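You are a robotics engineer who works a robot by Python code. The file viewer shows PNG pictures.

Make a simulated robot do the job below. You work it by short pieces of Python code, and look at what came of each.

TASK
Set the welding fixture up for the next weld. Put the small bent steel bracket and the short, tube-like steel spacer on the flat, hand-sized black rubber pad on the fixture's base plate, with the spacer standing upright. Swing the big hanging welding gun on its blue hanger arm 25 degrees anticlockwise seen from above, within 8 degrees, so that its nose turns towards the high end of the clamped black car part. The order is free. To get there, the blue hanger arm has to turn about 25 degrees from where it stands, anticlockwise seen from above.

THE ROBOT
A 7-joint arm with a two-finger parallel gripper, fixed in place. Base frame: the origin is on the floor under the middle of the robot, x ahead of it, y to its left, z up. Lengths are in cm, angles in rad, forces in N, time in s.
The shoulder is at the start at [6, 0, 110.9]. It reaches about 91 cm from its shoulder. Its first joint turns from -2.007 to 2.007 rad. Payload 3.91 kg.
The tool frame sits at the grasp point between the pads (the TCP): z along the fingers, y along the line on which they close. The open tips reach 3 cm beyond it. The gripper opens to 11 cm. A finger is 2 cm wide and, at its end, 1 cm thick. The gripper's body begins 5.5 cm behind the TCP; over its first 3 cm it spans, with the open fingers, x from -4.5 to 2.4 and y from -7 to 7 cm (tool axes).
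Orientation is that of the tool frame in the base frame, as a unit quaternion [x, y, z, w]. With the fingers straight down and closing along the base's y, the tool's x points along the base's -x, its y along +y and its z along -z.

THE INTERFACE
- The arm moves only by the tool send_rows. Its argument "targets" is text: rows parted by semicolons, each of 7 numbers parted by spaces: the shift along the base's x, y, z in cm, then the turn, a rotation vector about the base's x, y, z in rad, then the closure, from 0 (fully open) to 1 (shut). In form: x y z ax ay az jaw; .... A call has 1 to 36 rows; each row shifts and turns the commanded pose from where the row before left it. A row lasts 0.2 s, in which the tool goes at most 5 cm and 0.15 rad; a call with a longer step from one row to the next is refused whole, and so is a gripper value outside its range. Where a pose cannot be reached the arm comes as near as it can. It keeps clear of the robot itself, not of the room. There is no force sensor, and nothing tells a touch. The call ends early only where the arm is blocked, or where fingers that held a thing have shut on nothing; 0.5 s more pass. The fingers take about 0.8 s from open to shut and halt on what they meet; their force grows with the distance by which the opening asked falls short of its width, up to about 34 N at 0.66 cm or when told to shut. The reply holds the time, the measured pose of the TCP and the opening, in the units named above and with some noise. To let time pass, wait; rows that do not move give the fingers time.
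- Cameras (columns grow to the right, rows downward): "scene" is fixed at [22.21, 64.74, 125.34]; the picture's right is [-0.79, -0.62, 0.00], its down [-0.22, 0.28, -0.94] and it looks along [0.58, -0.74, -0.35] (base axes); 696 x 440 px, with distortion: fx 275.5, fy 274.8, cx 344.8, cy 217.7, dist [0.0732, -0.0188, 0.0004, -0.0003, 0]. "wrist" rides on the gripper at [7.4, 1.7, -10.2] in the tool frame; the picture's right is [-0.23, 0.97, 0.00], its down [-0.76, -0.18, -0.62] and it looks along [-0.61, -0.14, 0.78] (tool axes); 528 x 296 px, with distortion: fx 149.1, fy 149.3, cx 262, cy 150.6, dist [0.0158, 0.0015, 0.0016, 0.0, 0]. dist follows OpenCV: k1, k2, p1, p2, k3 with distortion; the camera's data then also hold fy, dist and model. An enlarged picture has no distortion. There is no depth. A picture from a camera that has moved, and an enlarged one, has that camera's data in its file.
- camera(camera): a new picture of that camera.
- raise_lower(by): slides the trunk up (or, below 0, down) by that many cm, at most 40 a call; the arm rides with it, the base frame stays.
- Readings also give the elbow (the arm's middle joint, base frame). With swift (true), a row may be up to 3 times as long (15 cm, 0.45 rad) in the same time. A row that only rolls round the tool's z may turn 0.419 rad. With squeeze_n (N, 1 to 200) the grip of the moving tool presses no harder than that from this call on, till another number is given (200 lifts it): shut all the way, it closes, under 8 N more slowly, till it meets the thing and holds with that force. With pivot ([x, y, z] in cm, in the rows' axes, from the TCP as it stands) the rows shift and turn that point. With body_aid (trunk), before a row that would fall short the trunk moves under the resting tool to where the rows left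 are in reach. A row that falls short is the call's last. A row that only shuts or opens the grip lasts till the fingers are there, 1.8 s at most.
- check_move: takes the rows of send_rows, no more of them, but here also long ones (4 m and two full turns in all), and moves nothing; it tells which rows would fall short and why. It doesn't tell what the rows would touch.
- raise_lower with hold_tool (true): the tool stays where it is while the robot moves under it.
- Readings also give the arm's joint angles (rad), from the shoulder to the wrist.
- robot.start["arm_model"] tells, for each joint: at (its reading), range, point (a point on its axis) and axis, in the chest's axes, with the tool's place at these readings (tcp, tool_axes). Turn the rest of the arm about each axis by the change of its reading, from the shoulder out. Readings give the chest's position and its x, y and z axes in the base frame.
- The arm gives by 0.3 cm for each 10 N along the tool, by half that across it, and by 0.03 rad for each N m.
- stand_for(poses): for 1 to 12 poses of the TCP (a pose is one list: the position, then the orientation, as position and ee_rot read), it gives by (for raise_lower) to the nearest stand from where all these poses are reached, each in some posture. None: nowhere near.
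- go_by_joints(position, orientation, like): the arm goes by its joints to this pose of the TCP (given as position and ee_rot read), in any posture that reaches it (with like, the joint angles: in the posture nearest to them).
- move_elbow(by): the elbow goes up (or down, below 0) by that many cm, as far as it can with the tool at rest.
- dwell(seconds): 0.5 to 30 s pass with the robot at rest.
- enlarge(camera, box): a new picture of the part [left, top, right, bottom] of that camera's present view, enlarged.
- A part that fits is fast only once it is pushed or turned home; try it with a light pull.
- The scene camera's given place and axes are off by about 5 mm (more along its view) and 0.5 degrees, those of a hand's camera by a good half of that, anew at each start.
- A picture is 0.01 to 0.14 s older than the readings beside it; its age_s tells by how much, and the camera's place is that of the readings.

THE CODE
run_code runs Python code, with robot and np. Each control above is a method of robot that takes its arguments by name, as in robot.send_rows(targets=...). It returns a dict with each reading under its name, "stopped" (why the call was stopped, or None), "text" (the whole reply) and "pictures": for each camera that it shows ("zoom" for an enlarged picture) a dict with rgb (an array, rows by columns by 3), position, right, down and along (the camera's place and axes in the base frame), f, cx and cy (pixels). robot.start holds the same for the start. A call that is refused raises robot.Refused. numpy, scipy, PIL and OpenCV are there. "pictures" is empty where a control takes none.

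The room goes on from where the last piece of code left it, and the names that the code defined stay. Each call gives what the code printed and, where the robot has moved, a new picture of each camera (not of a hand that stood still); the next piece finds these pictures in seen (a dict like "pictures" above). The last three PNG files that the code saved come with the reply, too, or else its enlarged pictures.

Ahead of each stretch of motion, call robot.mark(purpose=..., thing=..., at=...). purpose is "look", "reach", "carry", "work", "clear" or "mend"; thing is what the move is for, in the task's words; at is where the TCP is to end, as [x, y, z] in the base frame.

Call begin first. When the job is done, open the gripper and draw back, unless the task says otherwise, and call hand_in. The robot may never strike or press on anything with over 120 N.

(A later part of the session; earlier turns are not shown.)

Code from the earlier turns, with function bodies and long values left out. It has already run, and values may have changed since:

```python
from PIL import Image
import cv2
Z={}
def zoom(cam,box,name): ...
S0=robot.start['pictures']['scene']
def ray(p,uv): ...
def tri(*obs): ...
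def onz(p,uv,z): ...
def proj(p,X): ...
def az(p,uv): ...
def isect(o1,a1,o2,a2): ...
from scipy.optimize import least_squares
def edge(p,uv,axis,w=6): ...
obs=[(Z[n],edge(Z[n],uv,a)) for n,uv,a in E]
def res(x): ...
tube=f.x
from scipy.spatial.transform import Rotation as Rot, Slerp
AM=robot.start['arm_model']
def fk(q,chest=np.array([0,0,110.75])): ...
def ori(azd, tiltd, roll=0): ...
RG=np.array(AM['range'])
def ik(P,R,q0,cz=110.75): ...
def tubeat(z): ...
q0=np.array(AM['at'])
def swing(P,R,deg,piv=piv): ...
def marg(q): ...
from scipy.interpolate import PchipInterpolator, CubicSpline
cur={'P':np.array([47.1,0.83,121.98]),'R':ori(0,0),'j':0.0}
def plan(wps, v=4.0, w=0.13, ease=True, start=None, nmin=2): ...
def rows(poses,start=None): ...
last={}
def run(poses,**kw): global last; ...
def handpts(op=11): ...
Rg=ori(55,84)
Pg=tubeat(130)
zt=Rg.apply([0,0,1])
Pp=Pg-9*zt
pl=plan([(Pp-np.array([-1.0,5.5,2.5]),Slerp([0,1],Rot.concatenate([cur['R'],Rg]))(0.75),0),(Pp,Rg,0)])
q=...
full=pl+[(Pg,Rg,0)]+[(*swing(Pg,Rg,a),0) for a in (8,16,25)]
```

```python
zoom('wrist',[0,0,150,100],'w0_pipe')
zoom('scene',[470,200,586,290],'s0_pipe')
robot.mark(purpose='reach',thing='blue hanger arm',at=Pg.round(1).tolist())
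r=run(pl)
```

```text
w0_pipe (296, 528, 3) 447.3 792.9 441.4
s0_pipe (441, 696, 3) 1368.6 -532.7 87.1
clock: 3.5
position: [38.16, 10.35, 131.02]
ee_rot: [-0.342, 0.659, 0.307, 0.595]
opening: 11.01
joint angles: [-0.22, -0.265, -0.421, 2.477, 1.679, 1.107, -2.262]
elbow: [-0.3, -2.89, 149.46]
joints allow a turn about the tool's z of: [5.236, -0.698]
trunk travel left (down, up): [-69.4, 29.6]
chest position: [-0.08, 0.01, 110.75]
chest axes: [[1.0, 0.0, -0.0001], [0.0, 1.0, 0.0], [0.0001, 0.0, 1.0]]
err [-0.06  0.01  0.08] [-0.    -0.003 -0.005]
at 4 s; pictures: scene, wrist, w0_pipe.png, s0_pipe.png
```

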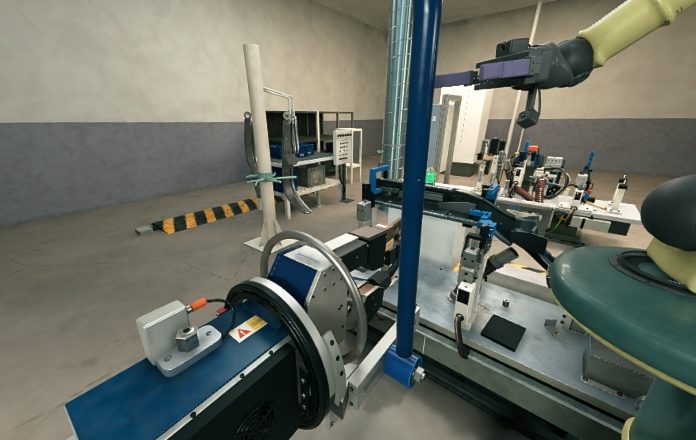

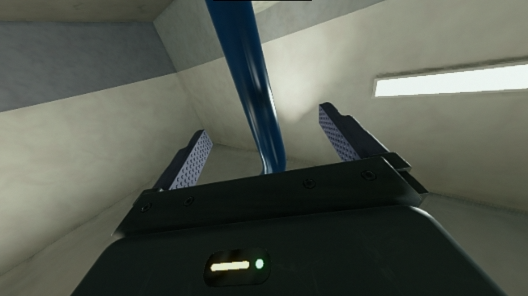

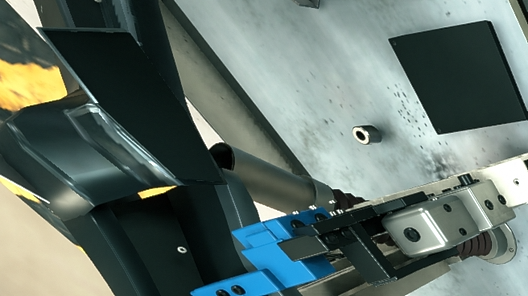

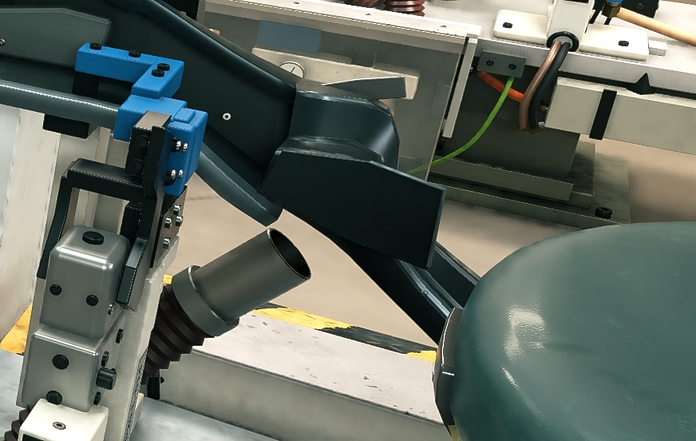

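```python
W1=seen['wrist'];S1=seen['scene']
p=zoom('wrist',[150,0,400,190],'w1_t')
print(proj(p,[tubeat(z) for z in (120,125,130,135,140,145,150)]))
p=zoom('wrist',[225,125,315,180],'w1_top')
print(W1['position'])
```

```text
w1_t (296, 528, 3) 235.4 244.1 234.1
[[ 2.01548035e+02 -2.86840693e-01]
 [ 2.26049441e+02  9.32443741e+01]
 [ 2.43651321e+02  1.60437465e+02]
 [ 2.56908315e+02  2.11044471e+02]
 [ 2.67252435e+02  2.50531922e+02]
 [ 2.75548689e+02  2.82201892e+02]
 [ 2.82350439e+02  3.08166765e+02]]
w1_top (296, 528, 3) 804.6 221.1 137.8
[ 30.48   2.38 124.75]
at 4 s; pictures: w1_t.png, w1_top.png
```

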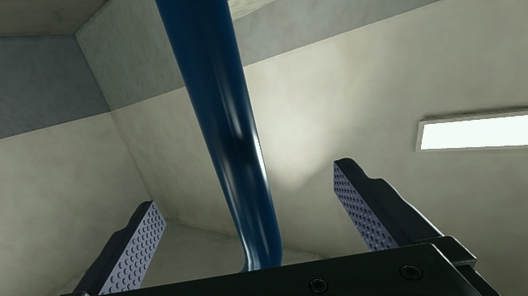

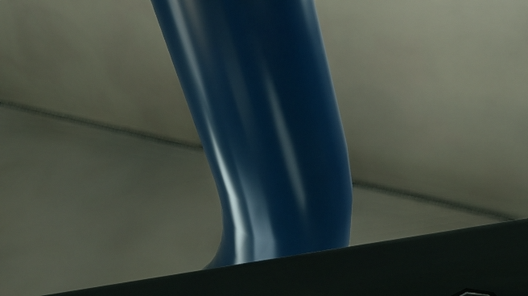

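```python
p=Z['w1_t']
o2=[(p,edge(p,uv,0)) for uv in [(196,120),(255,120),(210,160),(264,160),(225,200),(273,200),(170,40),(238,40)]]
print([np.round(o[1],1) for o in o2])
obs=obs+o2*2
f=least_squares(res,tube);print(f.x,np.round(f.fun,2));tube=f.x
print(tubeat(130))
```

```text
[array([197.4, 120. ]), array([254.2, 120. ]), array([211.5, 160. ]), array([258.6, 160. ]), array([225.7, 200. ]), array([271.9, 200. ]), array([168.8,  40. ]), array([235.8,  40. ])]
[4.33607123e+01 1.59502394e+01 7.46783540e-03 3.86818274e-02
 2.03412793e+00] [-0.02 -0.1   0.02 -0.03  0.2  -0.04 -0.04 -0.04 -0.07  0.01  0.12  0.23
  0.26 -0.25  0.11  0.15  0.08  0.02  0.01 -0.06 -0.29 -0.15  0.14  0.16
 -0.13  0.02  0.01 -0.06 -0.29 -0.15  0.14  0.16 -0.13]
[ 43.5847474   17.11069421 130.        ]
at 4 s; pictures: none, as the robot has not moved
```

```python
D=np.array([0.005,0.045,1]);D/=np.linalg.norm(D)
zt=Rg.apply([0,0,1]);y=np.cross(D,zt);y/=np.linalg.norm(y)
if y@Rg.apply([0,1,0])<0:y=-y
Rg2=Rot.from_matrix(np.stack([np.cross(y,zt),y,zt],1));print((Rg2*Rg.inv()).magnitude())
Pg=np.array([43.58,17.15,130.0])
robot.mark(purpose='reach',thing='blue hanger arm',at=Pg.tolist())
pl=plan([(Pg,Rg2,0.25)],v=2.6)+[(Pg,Rg2,1.0)]
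r=run(pl,squeeze_n=20)
```

```text
0.021740569048191574
clock: 7.5
position: [43.55, 17.24, 130.2]
ee_rot: [-0.351, 0.655, 0.301, 0.598]
opening: 4.09
joint angles: [-0.312, -0.105, -0.272, 2.388, 1.937, 1.0, -2.395]
elbow: [5.59, -1.09, 150.03]
joints allow a turn about the tool's z of: [5.411, -0.524]
trunk travel left (down, up): [-69.4, 29.6]
chest position: [-0.07, 0.02, 110.75]
chest axes: [[1.0, 0.0, -0.0002], [0.0, 1.0, -0.0001], [0.0002, 0.0001, 1.0]]
err [-0.03  0.09  0.2 ] [-0.002 -0.003 -0.001]
at 7 s; pictures: scene, wrist
```

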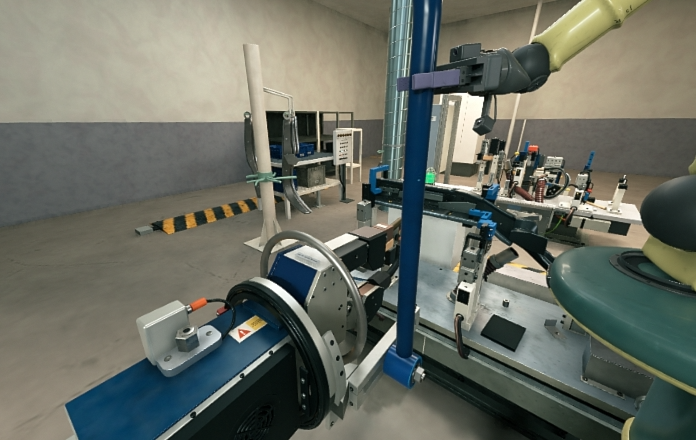

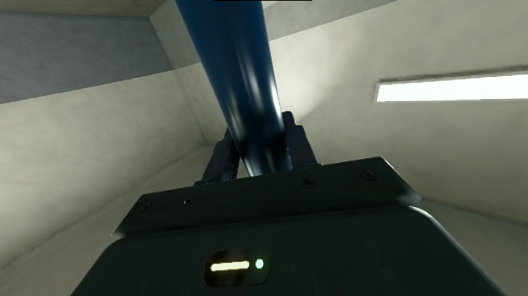

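```python
piv=np.array([66.9,18.3,0])
robot.mark(purpose='work',thing='welding gun on its blue hanger arm',at=swing(Pg,Rg2,25,piv)[0].round(1).tolist())
pl=[(*swing(Pg,Rg2,a,piv),1.0) for a in (0.5,1.5,3,4.7,6.3,7.4,8)]
r=run(pl)
zoom('scene',[110,270,300,400],'s_g1b')
zoom('scene',[250,200,420,320],'s_g2b')
zoom('scene',[340,290,456,410],'s_hubb')
```

```text
clock: 9.3
position: [43.65, 14.27, 130.16]
ee_rot: [-0.4, 0.625, 0.345, 0.575]
opening: 4.09
joint angles: [-0.234, -0.021, -0.375, 2.306, 1.7, 1.257, -2.32]
elbow: [8.91, -0.79, 149.48]
joints allow a turn about the tool's z of: [5.236, -0.698]
trunk travel left (down, up): [-69.4, 29.6]
chest position: [0.06, 0.11, 110.8]
chest axes: [[1.0, 0.0, 0.0003], [0.0, 1.0, -0.0006], [-0.0003, 0.0006, 1.0]]
err [-0.32  0.35  0.16] [ 0.    -0.008  0.011]
s_g1b (441, 696, 3) 953.4 812.6 -173.9
s_g2b (441, 696, 3) 1018.0 383.2 65.3
s_hubb (441, 696, 3) 1049.7 148.4 -272.0
at 9 s; pictures: scene, wrist, s_g1b.png, s_g2b.png, s_hubb.png
```

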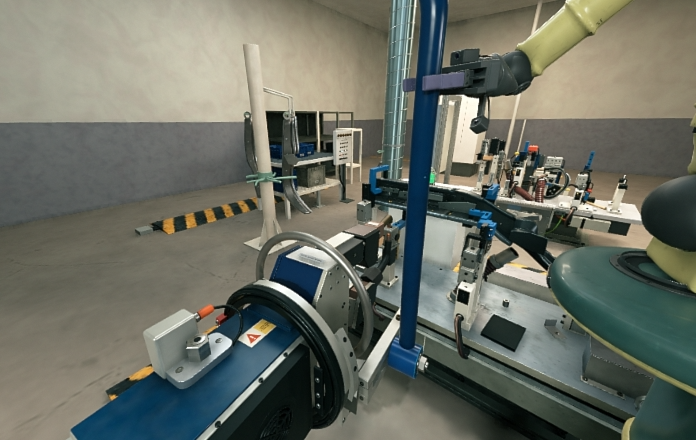

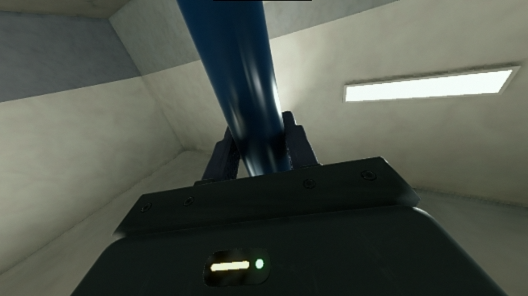

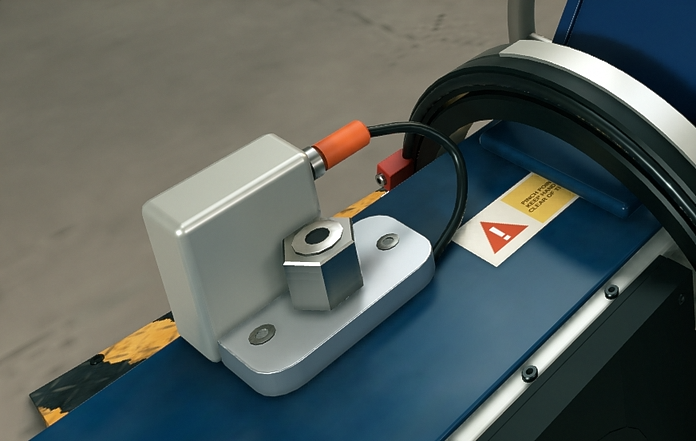

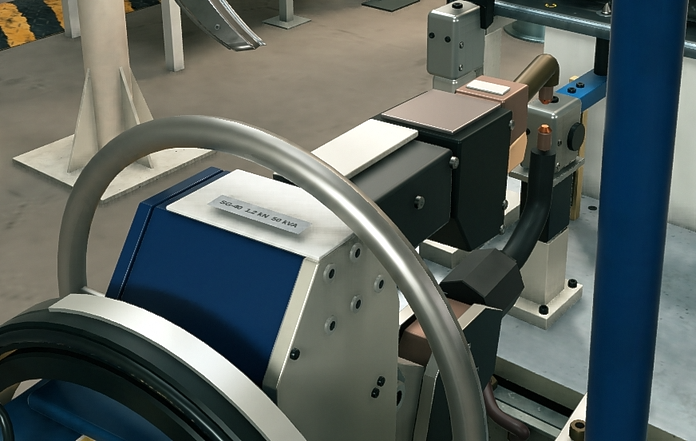

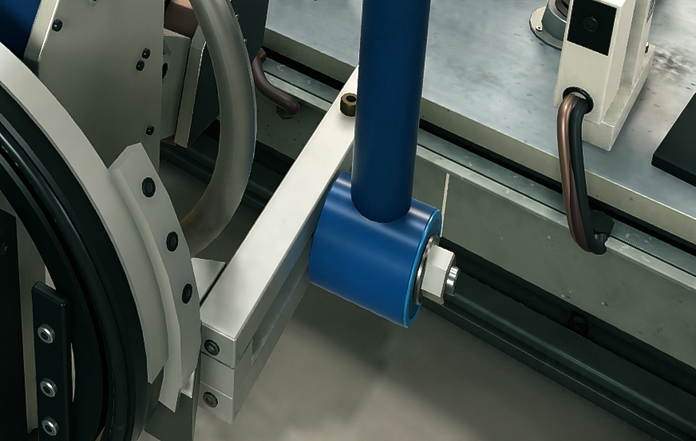

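```python
F={'hex':('s_g1',(281,206),88.07),'screwF':('s_g1',(355,216),84.74),'screwB':('s_g1',(223,295),84.74),'side1':('s_g1',(561,285),82.7),'side2':('s_g1',(467,357),82.68),
'label':('s_g2',(519,96),88.66),'pl2':('s_g2',(469,139),90.41),'pl3':('s_g2',(401,119),90.23),'bolt':('s_g2',(426,210),87.37),'hubbolt':('s_hub',(441,322),66.36)}
X0={k:onz(Z[n],uv,z) for k,(n,uv,z) in F.items()}
def fitswing(new,fix=None):
    def r(x):
        c=np.array([x[0],x[1],0]);Q=Rot.from_euler('z',x[2],degrees=True)
        return np.concatenate([proj(Z[n],c+Q.apply(X0[k]-c))[0]-uv for k,(n,uv) in new.items()])
    f=least_squares(r,[67,18,8]);print(f.x.round(2),f.fun.round(1));return f.x
new={'hex':('s_g1b',(317,236)),'screwF':('s_g1b',(387,241)),'screwB':('s_g1b',(262,334)),'side1':('s_g1b',(612,291)),'side2':('s_g1b',(530,374)),'label':('s_g2b',(488,87)),'pl2':('s_g2b',(451,131)),'pl3':('s_g2b',(381,113)),'bolt':('s_g2b',(419,202)),'hubbolt':('s_hubb',(455,281))}
x=fitswing(new)
print(swing(np.array([43.55,17.24,130.2]),Rg2,x[2],x)[0])
```

```text
[69.53 17.68  6.55] [-0.1  0.4 -0.1  0.4 -0.2 -0.  -0.3  1.3  0.  -1.5 -0.9  0.2  1.7 -0.4
  0.2  1.3  0.4  0.  -0.4 -0.9]
[ 43.7700701   14.27920719 130.2       ]
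at 9 s; pictures: none, as the robot has not moved
```

```python
piv=np.array([69.5,17.25,0])
angs=[7.9,9.2,11.2,13.5,15.8,18.1,20.4,22.5,24.2,25.3,25.8]
pl=[(swing(Pg,Rg2,a,piv)[0],swing(Pg,Rg2,a+0.7*(25.8-a)/18,piv)[1],1.0) for a in angs]
robot.mark(purpose='work',thing='welding gun on its blue hanger arm',at=pl[-1][0].round(1).tolist())
r=run(pl)
zoom('scene',[130,290,330,440],'s_g1c')
zoom('scene',[250,200,420,320],'s_g2c')
zoom('scene',[340,290,456,410],'s_hubc')
for k,X in X0.items():
    n=F[k][0]+'c';print(k,proj(Z[n],swing(X,Rg2,25,np.array([69.53,17.68,0]))[0]).round(0))
```

```text
clock: 11.8
position: [45.92, 5.85, 130.22]
ee_rot: [-0.493, 0.556, 0.429, 0.514]
opening: 4.09
joint angles: [-0.033, 0.253, -0.476, 1.981, 1.407, 1.799, -2.286]
elbow: [19.14, -1.07, 147.81]
joints allow a turn about the tool's z of: [5.236, -0.698]
trunk travel left (down, up): [-69.4, 29.6]
chest position: [-0.17, -0.09, 110.85]
chest axes: [[1.0, 0.0, 0.0004], [0.0, 1.0, 0.0], [-0.0004, 0.0, 1.0]]
err [-0.29 -0.03  0.22] [-0.001 -0.008  0.012]
s_g1c (441, 696, 3) 837.4 683.4 -211.9
s_g2c (441, 696, 3) 1018.0 383.2 65.3
s_hubc (441, 696, 3) 1049.7 148.4 -272.0
hex [[387. 206.]]
screwF [[425. 200.]]
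screwB [[356. 309.]]
side1 [[639. 192.]]
side2 [[610. 273.]]
label [[393.  71.]]
pl2 [[400. 112.]]
pl3 [[322. 107.]]
bolt [[393. 183.]]
hubbolt [[457. 171.]]
at 12 s; pictures: scene, wrist, s_g1c.png, s_g2c.png, s_hubc.png
```

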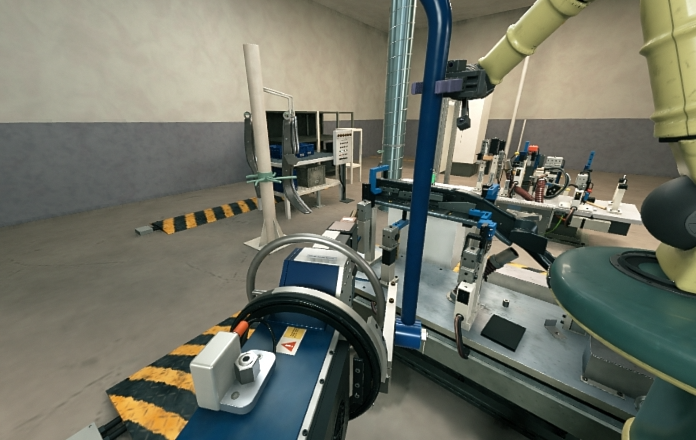

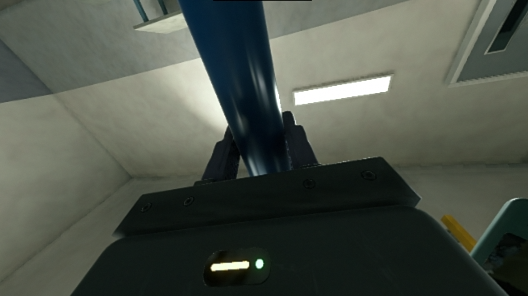

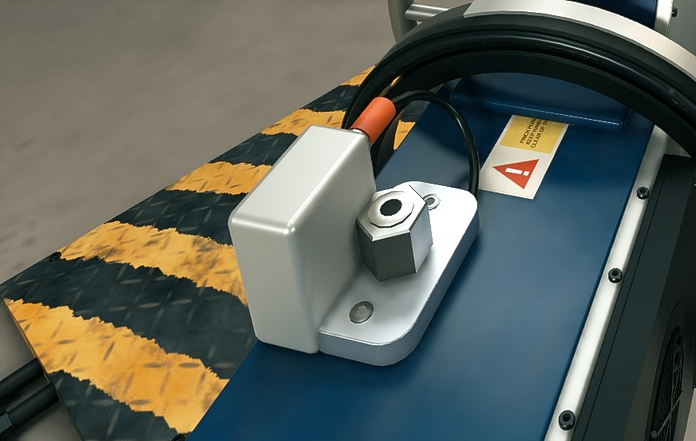

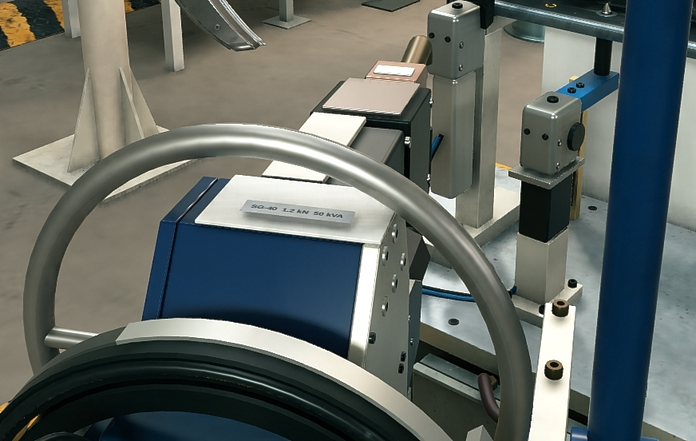

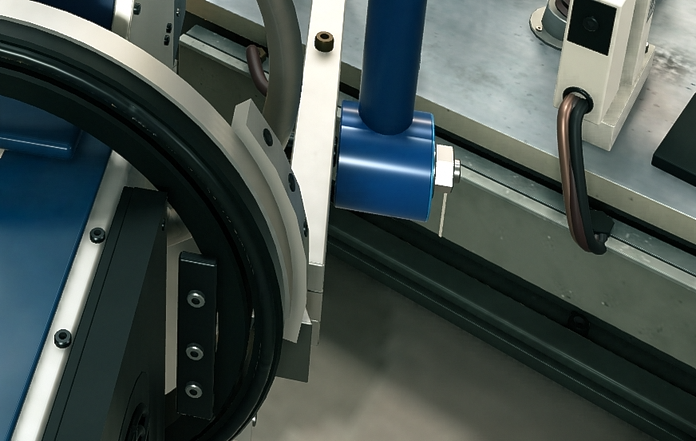

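```python
new={'hex':('s_g1c',(390,207)),'screwF':('s_g1c',(430,201)),'screwB':('s_g1c',(361,312)),'side1':('s_g1c',(643,193)),'side2':('s_g1c',(615,275)),'label':('s_g2c',(394,70)),'pl2':('s_g2c',(400,113)),'pl3':('s_g2c',(321,107)),'hubbolt':('s_hubc',(458,169))}
x=fitswing(new)
s=Z['s0_pipe'];w=Z['w0_pipe']
for n,a,b in [('pipe end',(290,254),(221,156)),('plate tr',(443,190),(43,28)),('plate br',(428,267),(133,29)),('dot',(227,117),(183,250)),('collar',(200,303),(322,193)),('plate bl',(262,192),(225,183)),('greytop',(93,237),(411,235))]:
    print(n,tri((s,a),(w,b)))
p=zoom('scene',[530,290,696,420],'s_box')
```

```text
[69.46 17.36 25.3 ] [ 0.9  0.5 -0.8  0.7 -0.2 -0.7  0.4 -0.  -0.2 -1.  -1.2  1.  -0.1 -0.4
  0.8 -0.2  0.2  1.1]
pipe end (array([ 31.18, -64.77,  69.56]), [0.46, 0.46])
plate tr (array([ 21.96, -58.14,  80.8 ]), [0.3, 0.3])
plate br (array([ 21.63, -57.54,  74.42]), [0.23, 0.23])
dot (array([ 38.55, -66.45,  80.14]), [0.26, 0.26])
collar (array([ 36.84, -61.82,  63.97]), [0.46, 0.46])
plate bl (array([ 34.02, -59.34,  76.67]), [0.19, 0.19])
greytop (array([ 43.33, -44.69,  75.33]), [0.33, 0.33])
s_box (441, 696, 3) 970.2 -506.9 -238.8
at 12 s; pictures: s_box.png
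```

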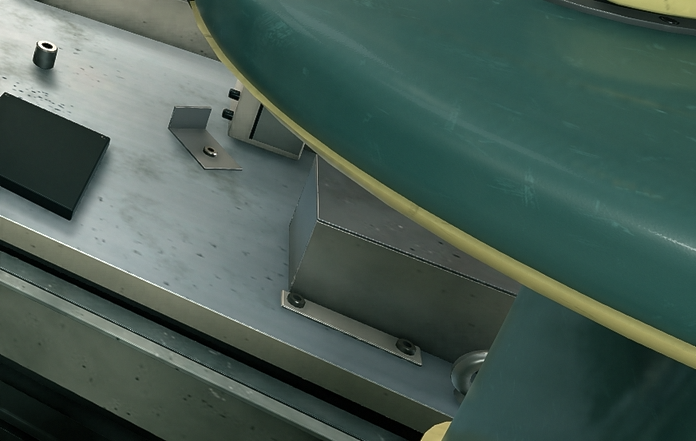

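```python
P,R=cur['P'],cur['R'];zt=R.apply([0,0,1])
Rv=ori(-72,33);Pv=np.array([23.0,-45,102.0])
st={'P':P,'R':R,'j':0.35}
pl=[(P,R,0.35)]+plan([(P-7*zt,R,0.35),(np.array([41,-22,125]),ori(15,42),0.35),(Pv,Rv,0.35)],start=st,v=4.6,w=0.14)
q=np.array(last['joint angles'])
for p,r,j in pl:
    H=p+r.apply(handpts(7.1));d=min(np.linalg.norm((h-np.array([45.92,5.85,0]))[:2]) for h in H)-2.1
    q,e=ik(p,r,q);print(p.round(1),round(d,1),q.round(2),round(e,2),fk(q)[2][5].round(0),H[:,2].min().round(0))
print(len(pl),robot.check_move(targets=rows(pl))['text'])
for P_,R_ in [(Pv-[0,0,40],Rv),([30,-66.7,43.8],Rv),([29,-51,45.2],Rv),([13.5,-63.5,44],ori(-53,15)),([28,-45,45.2],ori(-53,15))]:
    q,e=ik(np.array(P_),R_,q,70.75);print(q.round(2),round(e,2),fk(q,np.array([0,0,70.75]))[2][[3,4,5]].round(0).tolist())
```

```text
[ 46.2   5.9 130. ] 1.2 [-0.03  0.25 -0.48  1.98  1.41  1.79 -2.28] 0.0 [ 43. -14. 132.] 120.0
[ 46.    4.3 130.2] 1.2 [-0.01  0.26 -0.49  1.97  1.39  1.83 -2.28] 0.0 [ 43. -16. 132.] 120.0
[ 45.5   1.2 130.6] 1.6 [ 0.05  0.28 -0.52  1.93  1.36  1.9  -2.28] 0.0 [ 42. -19. 133.] 120.0
[ 44.8  -2.6 130.7] 4.0 [ 0.11  0.28 -0.56  1.91  1.32  1.93 -2.26] 0.0 [ 40. -22. 134.] 121.0
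[ 44.3  -5.4 130.5] 6.1 [ 0.14  0.25 -0.62  1.91  1.28  1.87 -2.2 ] 0.0 [ 38. -24. 135.] 122.0
[ 43.9  -7.9 130.2] 8.0 [ 0.15  0.21 -0.66  1.92  1.25  1.79 -2.13] 0.0 [ 36. -26. 136.] 123.0
[ 43.6 -10.2 129.7] 9.6 [ 0.15  0.18 -0.7   1.93  1.21  1.7  -2.07] 0.0 [ 34. -27. 137.] 123.0
[ 43.3 -12.2 129.2] 11.2 [ 0.15  0.15 -0.73  1.94  1.17  1.59 -2.  ] 0.0 [ 32. -27. 138.] 124.0
[ 42.9 -14.1 128.5] 12.8 [ 0.14  0.11 -0.75  1.95  1.12  1.48 -1.93] 0.0 [ 31. -27. 139.] 124.0
[ 42.6 -15.9 127.7] 14.5 [ 0.13  0.08 -0.76  1.96  1.06  1.35 -1.85] 0.0 [ 30. -27. 139.] 124.0
[ 42.2 -17.8 126.9] 16.2 [ 0.12  0.04 -0.77  1.97  1.    1.23 -1.77] 0.0 [ 29. -26. 140.] 124.0
[ 41.7 -19.7 126. ] 18.2 [ 0.11  0.02 -0.76  1.99  0.92  1.1  -1.67] 0.0 [ 28. -26. 140.] 123.0
[ 41.1 -21.7 125.1] 20.1 [ 0.11 -0.   -0.76  2.    0.83  0.98 -1.56] 0.0 [ 28. -26. 140.] 122.0
[ 40.3 -23.9 124.1] 21.8 [ 0.12 -0.   -0.77  2.02  0.82  0.89 -1.49] 0.0 [ 27. -26. 139.] 121.0
[ 39.3 -26.  122.8] 23.8 [ 0.13  0.   -0.79  2.06  0.82  0.8  -1.42] 0.0 [ 26. -26. 138.] 120.0
[ 38.2 -28.1 121.3] 26.0 [ 0.15  0.01 -0.81  2.09  0.83  0.72 -1.37] 0.0 [ 25. -27. 137.] 118.0
[ 36.8 -30.2 119.5] 28.3 [ 0.17  0.04 -0.83  2.13  0.87  0.64 -1.33] 0.0 [ 24. -27. 135.] 116.0
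[ 35.2 -32.4 117.5] 30.3 [ 0.2   0.07 -0.85  2.17  0.92  0.56 -1.32] 0.0 [ 23. -28. 134.] 114.0
[ 33.5 -34.5 115.3] 32.0 [ 0.24  0.12 -0.86  2.2   1.02  0.5  -1.34] 0.0 [ 23. -28. 132.] 112.0
[ 31.6 -36.6 112.9] 33.6 [ 0.3   0.18 -0.86  2.23  1.15  0.44 -1.39] 0.0 [ 22. -29. 129.] 110.0
[ 29.7 -38.7 110.4] 35.4 [ 0.37  0.26 -0.84  2.25  1.31  0.4  -1.47] 0.0 [ 21. -30. 127.] 107.0
[ 27.6 -40.7 107.8] 37.1 [ 0.43  0.34 -0.83  2.26  1.5   0.37 -1.56] 0.0 [ 21. -31. 125.] 105.0
[ 25.4 -42.8 105. ] 38.4 [ 0.47  0.44 -0.85  2.26  1.69  0.37 -1.64] 0.0 [ 20. -33. 122.] 102.0
[ 23.8 -44.3 103. ] 39.1 [ 0.5   0.52 -0.86  2.25  1.8   0.38 -1.66] 0.0 [ 20. -34. 120.] 100.0
[ 23. -45. 102.] 39.6 [ 0.52  0.56 -0.86  2.24  1.85  0.38 -1.66] 0.0 [ 20. -34. 119.] 99.0
25 every row is in reach
[ 0.52  0.56 -0.86  2.24  1.85  0.38 -1.66] 0.0 [[24.0, -14.0, 102.0], [24.0, -22.0, 96.0], [20.0, -34.0, 79.0]]
[ 1.32  1.17  0.19  1.3   2.14 -0.18 -2.24] 0.0 [[16.0, -36.0, 82.0], [20.0, -44.0, 77.0], [27.0, -56.0, 61.0]]
[ 1.68  1.11  0.77  1.96  0.92 -0.71 -1.21] 0.0 [[5.0, -36.0, 86.0], [12.0, -40.0, 79.0], [26.0, -40.0, 62.0]]
[ 1.46  1.1  -0.06  1.33  0.39  0.52 -0.89] 0.0 [[10.0, -36.0, 85.0], [10.0, -45.0, 80.0], [10.0, -59.0, 64.0]]
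[ 1.16  0.85  0.03  1.98  0.53  0.07 -0.75] 0.0 [[19.0, -29.0, 93.0], [22.0, -35.0, 85.0], [25.0, -41.0, 65.0]]
at 12 s; pictures: scene, wrist
```

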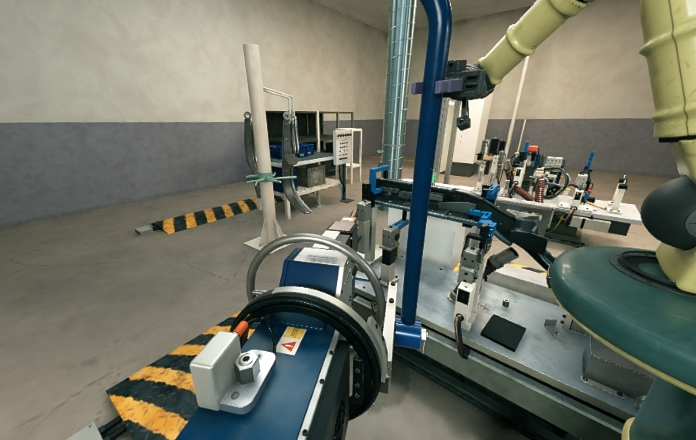

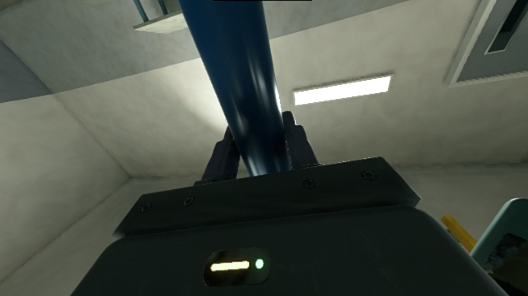

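```python
Rv=ori(-56,33);Pv=np.array([21.0,-46,101.0])
pl=[(P,R,0.3)]+plan([(P-7*zt,R,0.3),(np.array([40,-23,125]),ori(15,42),0.3),(Pv,Rv,0.3)],start={'P':P,'R':R,'j':0.3},v=4.6,w=0.14)
c=robot.check_move(targets=rows(pl))['text'];print(c)
if 'every row' in c:
    robot.mark(purpose='clear',thing='blue hanger arm',at=pl[3][0].round(1).tolist())
    r=run(pl[:4])
    if not r['stopped']:
        robot.mark(purpose='reach',thing='steel spacer',at=[30,-66.5,43.8])
        r=run(pl[4:])
```

```text
every row is in reach
clock: 13.5
position: [44.85, -2.63, 130.81]
ee_rot: [-0.474, 0.586, 0.41, 0.514]
opening: 7.71
joint angles: [0.127, 0.278, -0.548, 1.909, 1.318, 1.93, -2.262]
elbow: [19.4, -3.58, 147.37]
joints allow a turn about the tool's z of: [5.236, -0.698]
trunk travel left (down, up): [-69.4, 29.6]
chest position: [-0.05, 0.16, 110.79]
chest axes: [[1.0, 0.0, -0.0002], [0.0, 1.0, -0.0003], [0.0002, 0.0003, 1.0]]
err [ 0.05 -0.11  0.1 ] [-0.001 -0.006 -0.004]
clock: 18.2
position: [21.03, -46.31, 101.04]
ee_rot: [0.448, 0.848, -0.133, 0.251]
opening: 7.71
joint angles: [0.7, 0.597, -0.824, 2.213, 1.773, 0.616, -1.951]
elbow: [22.56, -17.34, 141.49]
joints allow a turn about the tool's z of: [6.109, -1.047]
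trunk travel left (down, up): [-69.4, 29.6]
chest position: [-0.06, 0.12, 110.78]
chest axes: [[1.0, 0.0, -0.0001], [0.0, 1.0, 0.0002], [0.0001, -0.0002, 1.0]]
err [ 0.03 -0.31  0.04] [-0.     0.001  0.005]
at 18 s; pictures: scene, wrist
```

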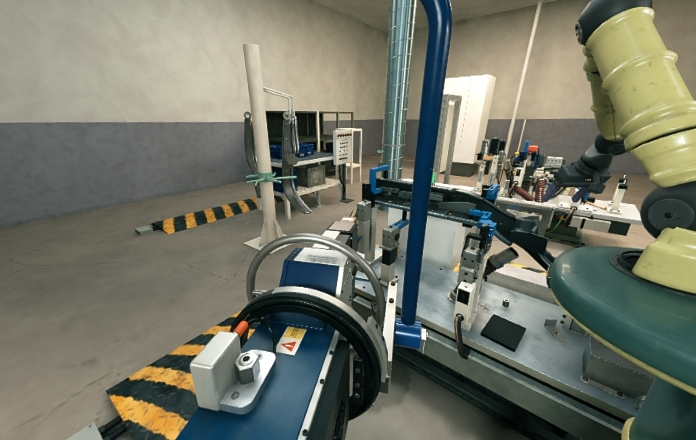

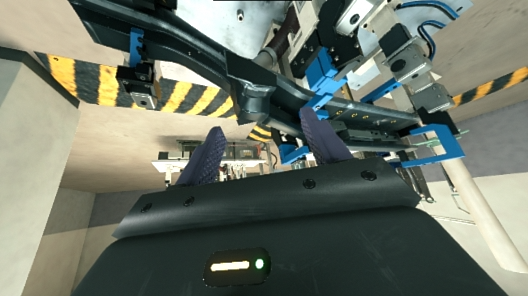

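```python
W2=seen['wrist'];print(W2['position'])
p=zoom('wrist',[170,0,350,110],'w2_pipe')
p=zoom('wrist',[60,0,260,120],'w2_left')
p=zoom('wrist',[200,0,288,49],'w2_sp')
```

```text
[ 15.72 -35.68 105.57]
w2_pipe (296, 528, 3) 409.2 269.3 406.9
w2_left (296, 528, 3) 373.5 511.6 371.4
w2_sp (296, 528, 3) 901.1 371.5 896.1
at 18 s; pictures: w2_pipe.png, w2_left.png, w2_sp.png
```

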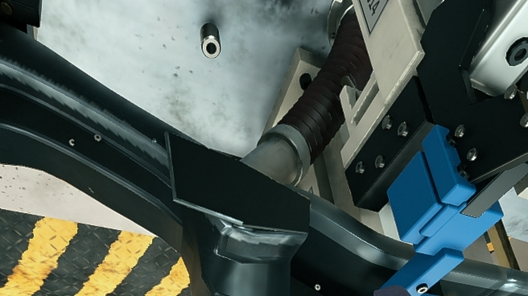

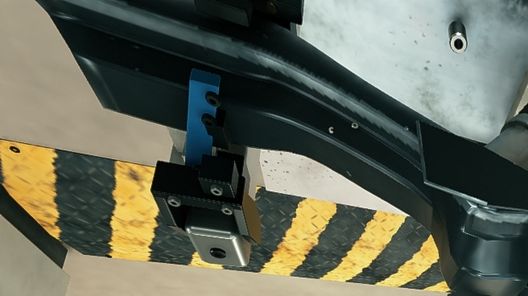

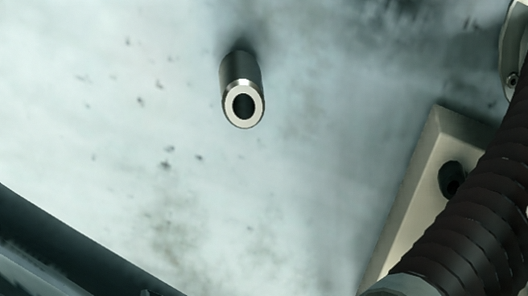

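```python
print('spacer',tri((Z['s_parts'],(231,99)),(Z['w_parts'],(135,138)),(Z['w2_sp'],(243.5,106))),tri((Z['w_parts'],(135,138)),(Z['w2_sp'],(243.5,106))))
s=Z['s0_pipe'];w=Z['w0_pipe'];w2=Z['w2_pipe']
for n,a,b,c in [('plate tr',(443,190),(43,28),(174,199)),('plate br',(428,267),(133,29),(166,133)),('dot',(227,117),(183,250),(318,287)),('collar',(200,303),(322,193),(285,152))]:
    print(n,tri((s,a),(w,b),(w2,c)),tri((w,b),(w2,c)))
H=cur['P']+cur['R'].apply(handpts(7.7));print(H.min(0),H.max(0))
for uv in [(120,30),(300,40),(205,75)]:
    print([onz(Z['w2_left'],uv,z) for z in (55,62,70)])
```

```text
spacer (array([ 30.13, -68.23,  43.01]), [0.65, 0.34, 0.33]) (array([ 29.79, -68.11,  43.23]), [0.06, 0.06])
plate tr (array([ 21.7 , -59.02,  80.3 ]), [0.51, 0.23, 0.29]) (array([ 21.43, -59.16,  80.17]), [0.02, 0.02])
plate br (array([ 21.34, -58.77,  73.7 ]), [0.48, 0.32, 0.33]) (array([ 21.07, -59.15,  73.23]), [0.17, 0.17])
dot (array([ 38.53, -66.92,  79.82]), [0.34, 0.23, 0.17]) (array([ 38.3 , -66.79,  79.9 ]), [0.09, 0.09])
collar (array([ 36.82, -65.09,  61.87]), [0.91, 0.93, 0.64]) (array([ 36.47, -65.44,  61.27]), [0.64, 0.64])
[  8.48877413 -50.87379224  97.93934926] [ 27.23859628 -29.82486219 125.52862649]
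[array([ -6.08, -72.17,  55.  ]), array([ -3.06, -67.11,  62.  ]), array([  0.39, -61.34,  70.  ])]
[array([ 10.55, -67.3 ,  55.  ]), array([ 11.27, -62.92,  62.  ]), array([ 12.08, -57.92,  70.  ])]
[array([  0.37, -74.52,  55.  ]), array([  2.49, -69.15,  62.  ]), array([  4.92, -63.  ,  70.  ])]
at 18 s; pictures: none, as the robot has not moved
```

```python
robot.mark(purpose='reach',thing='steel spacer',at=[29.3,-67.3,43.6])
r=robot.raise_lower(by=-40);last=r;print(r['text'])
```

```text
clock: 23.3
position: [21.05, -46.14, 61.05]
ee_rot: [0.447, 0.847, -0.134, 0.253]
opening: 7.71
joint angles: [0.698, 0.592, -0.824, 2.215, 1.77, 0.613, -1.95]
elbow: [22.54, -17.29, 101.62]
trunk travel left (down, up): [-29.4, 69.6]
chest position: [-0.01, -0.05, 70.72]
chest axes: [[1.0, 0.0, -0.0001], [0.0, 1.0, 0.0001], [0.0001, -0.0001, 1.0]]
at 23 s; pictures: scene, wrist
```

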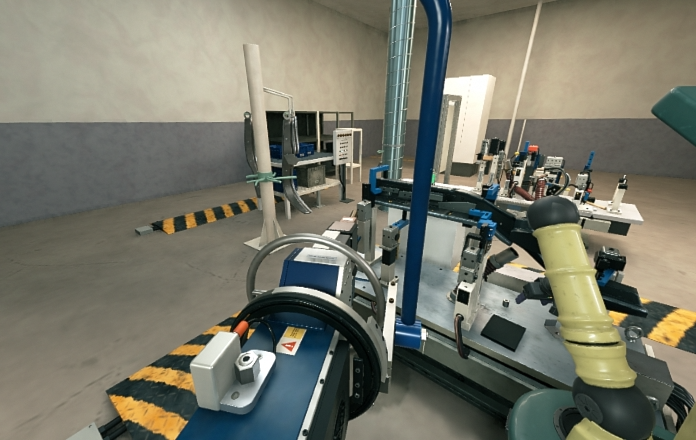

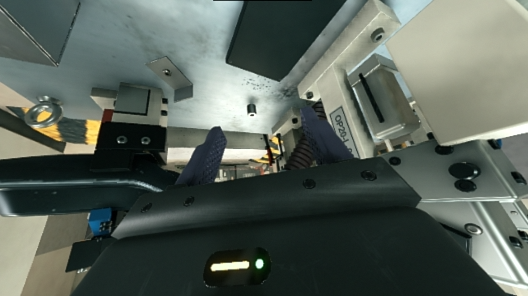

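```python
cur['P']=cur['P']-np.array([0,0,40.0])
W3=seen['wrist'];print(W3['position'])
p=zoom('wrist',[208,75,296,124],'w3_sp')
p=zoom('wrist',[120,50,220,106],'w3_br')
p=zoom('wrist',[70,0,400,185],'w3_all')
```

```text
[ 15.83 -35.69  65.65]
w3_sp (296, 528, 3) 895.3 323.7 453.9
w3_br (296, 528, 3) 790.6 745.4 529.9
w3_all (296, 528, 3) 241.9 304.9 240.5
at 23 s; pictures: w3_sp.png, w3_br.png, w3_all.png
```

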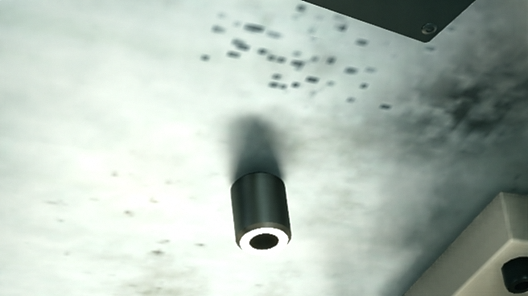

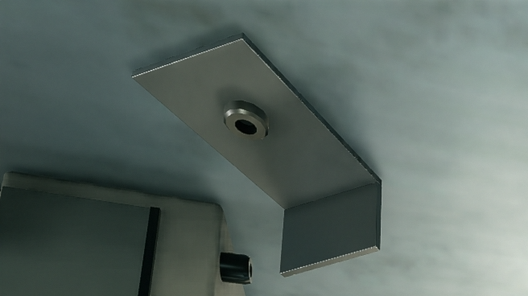

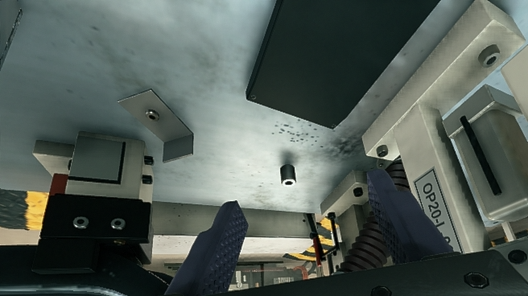

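```python
print('spacer',tri((Z['w3_sp'],(264,241)),(Z['w2_sp'],(243.5,106))),tri((Z['w3_sp'],(264,241)),(Z['w_parts'],(135,138)),(Z['w2_sp'],(243.5,106))))
sp=tri((Z['w3_sp'],(264,241)),(Z['w_parts'],(135,138)),(Z['w2_sp'],(243.5,106)))[0]
dep=(sp-W3['position'])@W3['along'];print('dia',56/895.3*dep)
dh=(W3['position']-sp);dh[2]=0;dh/=np.linalg.norm(dh)
for h in (2.6,2.8,3,3.2):print(h,proj(Z['w3_sp'],sp+dh*1.25-[0,0,h]))
print('pad far +x',tri((Z['w3_sp'],(427,43)),(Z['w_parts'],(213,137))),tri((Z['w3_sp'],(427,43)),(Z['w_parts'],(213,137)),(Z['s_parts'],(159,180))))
print('pad far -x',tri((Z['w3_all'],(247,99)),(Z['w_parts'],(164,42))),tri((Z['w3_all'],(247,99)),(Z['w_parts'],(164,42)),(Z['s_parts'],(342,260))))
for z in (40.2,40.6):
  print(z,[onz(Z['w3_br'],uv,z).tolist() for uv in [(133,77),(242,39),(380,183),(284,209)]])
  print(z,[onz(Z['w3_br'],uv,z-0.2).tolist() for uv in [(5,173),(222,203)]])
for z in (43,43.4,43.8):print(z,[onz(Z['w3_br'],uv,z).tolist() for uv in [(377,247),(280,273)]])
for a,b in [((133,77),(570,314)),((242,39),(505,313)),((379,249),(453,205)),((281,275),(516,206))]:print(tri((Z['w3_br'],a),(Z['s_parts'],b)))
```

```text
spacer (array([ 29.83, -68.14,  43.03]), [0.04, 0.04]) (array([ 29.82, -68.17,  43.07]), [0.08, 0.11, 0.05])
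dia 2.548536419077405
2.6 [[255.03753691 177.49404286]]
2.8 [[254.60242004 173.78707261]]
3 [[254.16869475 170.09195792]]
3.2 [[253.73635439 166.40864202]]
pad far +x (array([ 32.45, -56.91,  41.31]), [0.07, 0.07]) (array([ 32.8 , -57.12,  41.05]), [0.2, 0.37, 0.52])
pad far -x (array([ 20.61, -55.43,  41.67]), [0.02, 0.02]) (array([ 20.84, -55.62,  41.36]), [0.2, 0.29, 0.47])
40.2 [[7.64, -61.17, 40.2], [11.09, -58.62, 40.2], [15.18, -64.0, 40.2], [11.56, -66.52, 40.2]]
40.2 [[2.37, -67.31, 40.0], [9.3, -67.01, 40.0]]
40.6 [[7.77, -60.77, 40.6], [11.16, -58.26, 40.6], [15.19, -63.56, 40.6], [11.63, -66.03, 40.6]]
40.6 [[2.58, -66.81, 40.4], [9.41, -66.53, 40.4]]
43 [[15.14, -64.47, 43.0], [11.53, -67.04, 43.0]]
43.4 [[15.15, -63.96, 43.4], [11.61, -66.49, 43.4]]
43.8 [[15.16, -63.46, 43.8], [11.69, -65.93, 43.8]]
(array([  8.12, -60.43,  40.68]), [0.34, 0.34])
(array([ 11.43, -58.69,  39.97]), [0.38, 0.38])
(array([ 15.47, -66.57,  41.53]), [0.31, 0.31])
(array([ 12.37, -63.06,  45.73]), [0.32, 0.32])
at 23 s; pictures: none, as the robot has not moved
```

```python
print([onz(Z['w3_all'],uv,40.3) for uv in [(363,135),(480,0)]])
print('hose',tri((Z['w3_all'],(365,252)),(Z['w2_pipe'],(305,125))))
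def segd(p,a,b):
    t=np.clip((p-a)@(b-a)/((b-a)@(b-a)),0,1);return np.linalg.norm(p-a-np.outer(t,b-a) if p.ndim>1 else p-a-t*(b-a),axis=-1)
OB={'plate':(np.array([21.3,-58.8,73.5]),np.array([34,-60,76]),0.3),'pipe':(np.array([31,-65.5,69]),np.array([44,-61,55]),3.2),'rail':(np.array([21,-66,70]),np.array([5,-66,58]),3)}
def clear(pl,q,op=7.7):
    for p,r,j in pl:
        q,e=ik(p,r,q,70.75);pts=fk(q,np.array([0,0,70.75]))[2]
        H=p+r.apply(handpts(op));fa=np.linspace(pts[4],pts[5],12)
        print(p.round(1),q.round(2),round(e,2),{k:round(float(min(segd(H,a,b).min(),segd(fa,a,b).min()-5)-rr),1) for k,(a,b,rr) in OB.items()},H[:,2].min().round(1),H[:,0].max().round(1))
    return q
hd=np.array([np.cos(np.radians(-56)),np.sin(np.radians(-56)),0])
Ps=np.array([29.82,-68.16,43.8])-1.0*hd
Ppre=Ps-4.2*hd+[0,0,2.2]
pl=plan([(np.array([23.3,-57,50.3]),Rv,0.35),(Ppre,Rv,0.45)],v=3.6)
Pplace=np.array([29.0,-51.5,43.8+1.25])-hd
full=pl+[(Ps,Rv,0.45)]+plan([(Ps+[-0.5,2.5,3],Rv,1),(Pplace+[0,-1.5,2.5],Rv,1),(Pplace,Rv,1)],start={'P':Ps,'R':Rv,'j':1},v=3)
clear(full,np.array(last['joint angles']))
print(robot.check_move(targets=rows(full))['text'])
```

```text
[array([ 38.17, -57.56,  40.3 ]), array([ 38.6 , -40.56,  40.3 ])]
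hose (array([ 40.34, -65.52,  56.05]), [0.14, 0.14])
[ 21.  -46.8  60.1] [ 0.71  0.63 -0.81  2.2   1.8   0.62 -1.96] 0.0 {'plate': 11.0, 'pipe': 17.2, 'rail': 11.7} 57.0 27.3
[ 21.2 -48.4  58.3] [ 0.75  0.7  -0.79  2.15  1.84  0.65 -1.98] 0.0 {'plate': 10.9, 'pipe': 16.1, 'rail': 10.1} 55.2 27.4
[ 21.6 -50.7  55.8] [ 0.79  0.79 -0.76  2.08  1.88  0.68 -1.98] 0.0 {'plate': 10.4, 'pipe': 14.6, 'rail': 8.1} 52.7 27.8
[ 22.2 -53.2  53.4] [ 0.82  0.87 -0.73  1.98  1.9   0.68 -1.96] 0.0 {'plate': 9.9, 'pipe': 12.8, 'rail': 6.7} 50.4 28.4
[ 22.9 -55.8  51.3] [ 0.86  0.95 -0.7   1.88  1.89  0.68 -1.91] 0.0 {'plate': 8.7, 'pipe': 10.9, 'rail': 5.5} 48.2 29.2
[ 23.8 -58.4  49.3] [ 0.89  1.03 -0.68  1.76  1.87  0.67 -1.85] 0.0 {'plate': 7.2, 'pipe': 9.1, 'rail': 4.1} 46.2 30.1
[ 25.2 -61.1  47.6] [ 0.91  1.1  -0.66  1.63  1.82  0.65 -1.75] 0.0 {'plate': 5.8, 'pipe': 7.5, 'rail': 3.9} 44.5 31.4
[ 26.3 -62.9  46.5] [ 0.92  1.15 -0.66  1.53  1.77  0.63 -1.66] 0.0 {'plate': 4.6, 'pipe': 6.4, 'rail': 4.7} 43.4 32.6
[ 26.9 -63.8  46. ] [ 0.93  1.17 -0.66  1.48  1.75  0.63 -1.61] 0.0 {'plate': 4.1, 'pipe': 5.8, 'rail': 4.6} 42.9 33.2
[ 29.3 -67.3  43.8] [ 0.94  1.29 -0.68  1.25  1.64  0.63 -1.4 ] 0.0 {'plate': 5.2, 'pipe': 3.8, 'rail': 3.1} 40.7 35.5
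[ 29.1 -66.8  44.6] [ 0.94  1.27 -0.68  1.29  1.65  0.63 -1.42] 0.0 {'plate': 4.4, 'pipe': 3.5, 'rail': 3.2} 41.6 35.4
[ 28.9 -65.8  46.2] [ 0.92  1.22 -0.69  1.36  1.66  0.64 -1.46] 0.0 {'plate': 3.1, 'pipe': 3.4, 'rail': 3.3} 43.2 35.1
[ 28.7 -63.2  47. ] [ 0.88  1.16 -0.68  1.49  1.74  0.63 -1.57] 0.0 {'plate': 4.1, 'pipe': 4.3, 'rail': 5.3} 44.0 34.9
[ 28.6 -60.4  47.3] [ 0.84  1.12 -0.68  1.62  1.83  0.63 -1.69] 0.0 {'plate': 6.2, 'pipe': 5.6, 'rail': 6.2} 44.2 34.8
[ 28.5 -57.6  47.4] [ 0.79  1.08 -0.7   1.73  1.93  0.64 -1.79] 0.0 {'plate': 8.4, 'pipe': 7.4, 'rail': 7.6} 44.4 34.7
[ 28.5 -54.9  47.5] [ 0.74  1.06 -0.72  1.84  2.02  0.66 -1.88] 0.0 {'plate': 10.6, 'pipe': 9.5, 'rail': 9.5} 44.4 34.7
[ 28.4 -52.1  47.5] [ 0.68  1.04 -0.74  1.94  2.11  0.69 -1.96] 0.0 {'plate': 12.9, 'pipe': 11.8, 'rail': 11.7} 44.5 34.7
[ 28.4 -51.   46. ] [ 0.67  1.07 -0.74  1.97  2.18  0.72 -2.01] 0.0 {'plate': 14.6, 'pipe': 13.0, 'rail': 13.3} 42.9 34.7
[ 28.4 -50.7  45. ] [ 0.66  1.09 -0.74  1.97  2.21  0.73 -2.03] 0.0 {'plate': 15.4, 'pipe': 13.5, 'rail': 14.0} 42.0 34.7
every row is in reach
at 23 s; pictures: scene, wrist
```

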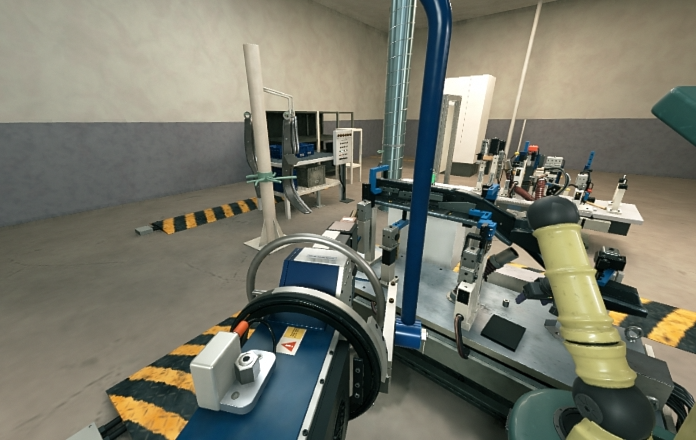

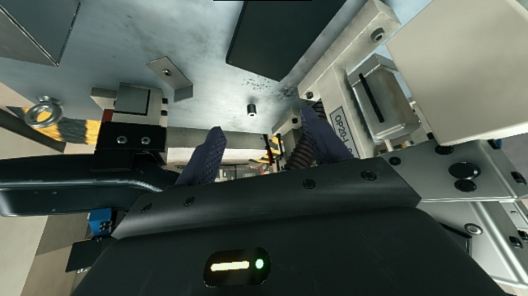

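```python
p=zoom('wrist',[0,70,240,280],'w3_left')
p=zoom('scene',[490,200,660,350],'s3_left')
```

```text
w3_left (296, 528, 3) 213.0 377.5 114.6
s3_left (441, 696, 3) 831.2 -313.5 52.6
at 23 s; pictures: w3_left.png, s3_left.png
```

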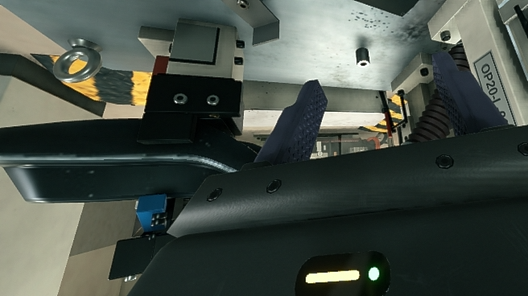

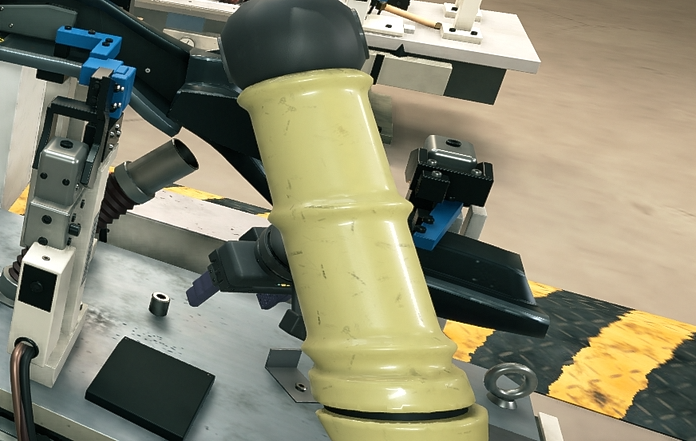

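```python
a=Z['w2_left'];b=Z['w3_left'];s=Z['s3_left']
print('blue',tri((a,(220,72)),(b,(166,200))))
print('end top',tri((a,(104,109)),(b,(22,200))),tri((a,(104,109)),(s,(520,255))))
def ael(p,uv):
    o,d=ray(p,uv);return np.degrees([np.arctan2(d[1],d[0]),np.arcsin(d[2])]).round(1)
im=b['rgb'].copy();im=cv2.resize(im,None,fx=2.5,fy=2.5,interpolation=cv2.INTER_CUBIC);im=(255*(im/255.)**0.6).astype(np.uint8)
for uv in [(303,24),(300,33),(350,68),(400,103),(150,5)]:
    for z in (50,55,60,65,70):
        X=onz(a,uv,z);u=(proj(b,X)[0]*2.5).astype(int);cv2.circle(im,tuple(u.tolist()),3,(255,0,0),-1);cv2.putText(im,str(z),(int(u[0])+4,int(u[1])),0,0.4,(255,255,0))
    print(uv,[onz(a,uv,z).tolist() for z in (50,55,60,65)])
Image.fromarray(im).save('ov.png')
im=cv2.resize(a['rgb'],None,fx=2,fy=2,interpolation=cv2.INTER_CUBIC);Image.fromarray((255*(im/255.)**0.5).astype(np.uint8)).save('ov2.png')
```

```text
blue (array([  4.63, -66.91,  64.06]), [0.21, 0.21])
end top (array([ -8.71, -74.97,  62.17]), [1.46, 1.46]) (array([ -6.83, -75.17,  62.74]), [0.37, 0.37])
(303, 24) [[10.5, -68.56, 50.0], [10.97, -65.6, 55.0], [11.44, -62.64, 60.0], [11.91, -59.68, 65.0]]
(300, 33) [[10.1, -69.64, 50.0], [10.61, -66.59, 55.0], [11.11, -63.53, 60.0], [11.62, -60.48, 65.0]]
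(350, 68) [[15.64, -71.79, 50.0], [15.64, -68.54, 55.0], [15.65, -65.29, 60.0], [15.66, -62.04, 65.0]]
(400, 103) [[22.28, -74.36, 50.0], [21.69, -70.88, 55.0], [21.1, -67.4, 60.0], [20.51, -63.92, 65.0]]
(150, 5) [[-4.38, -72.0, 50.0], [-2.57, -68.73, 55.0], [-0.77, -65.46, 60.0], [1.04, -62.19, 65.0]]
at 23 s; pictures: ov.png, ov2.png
```

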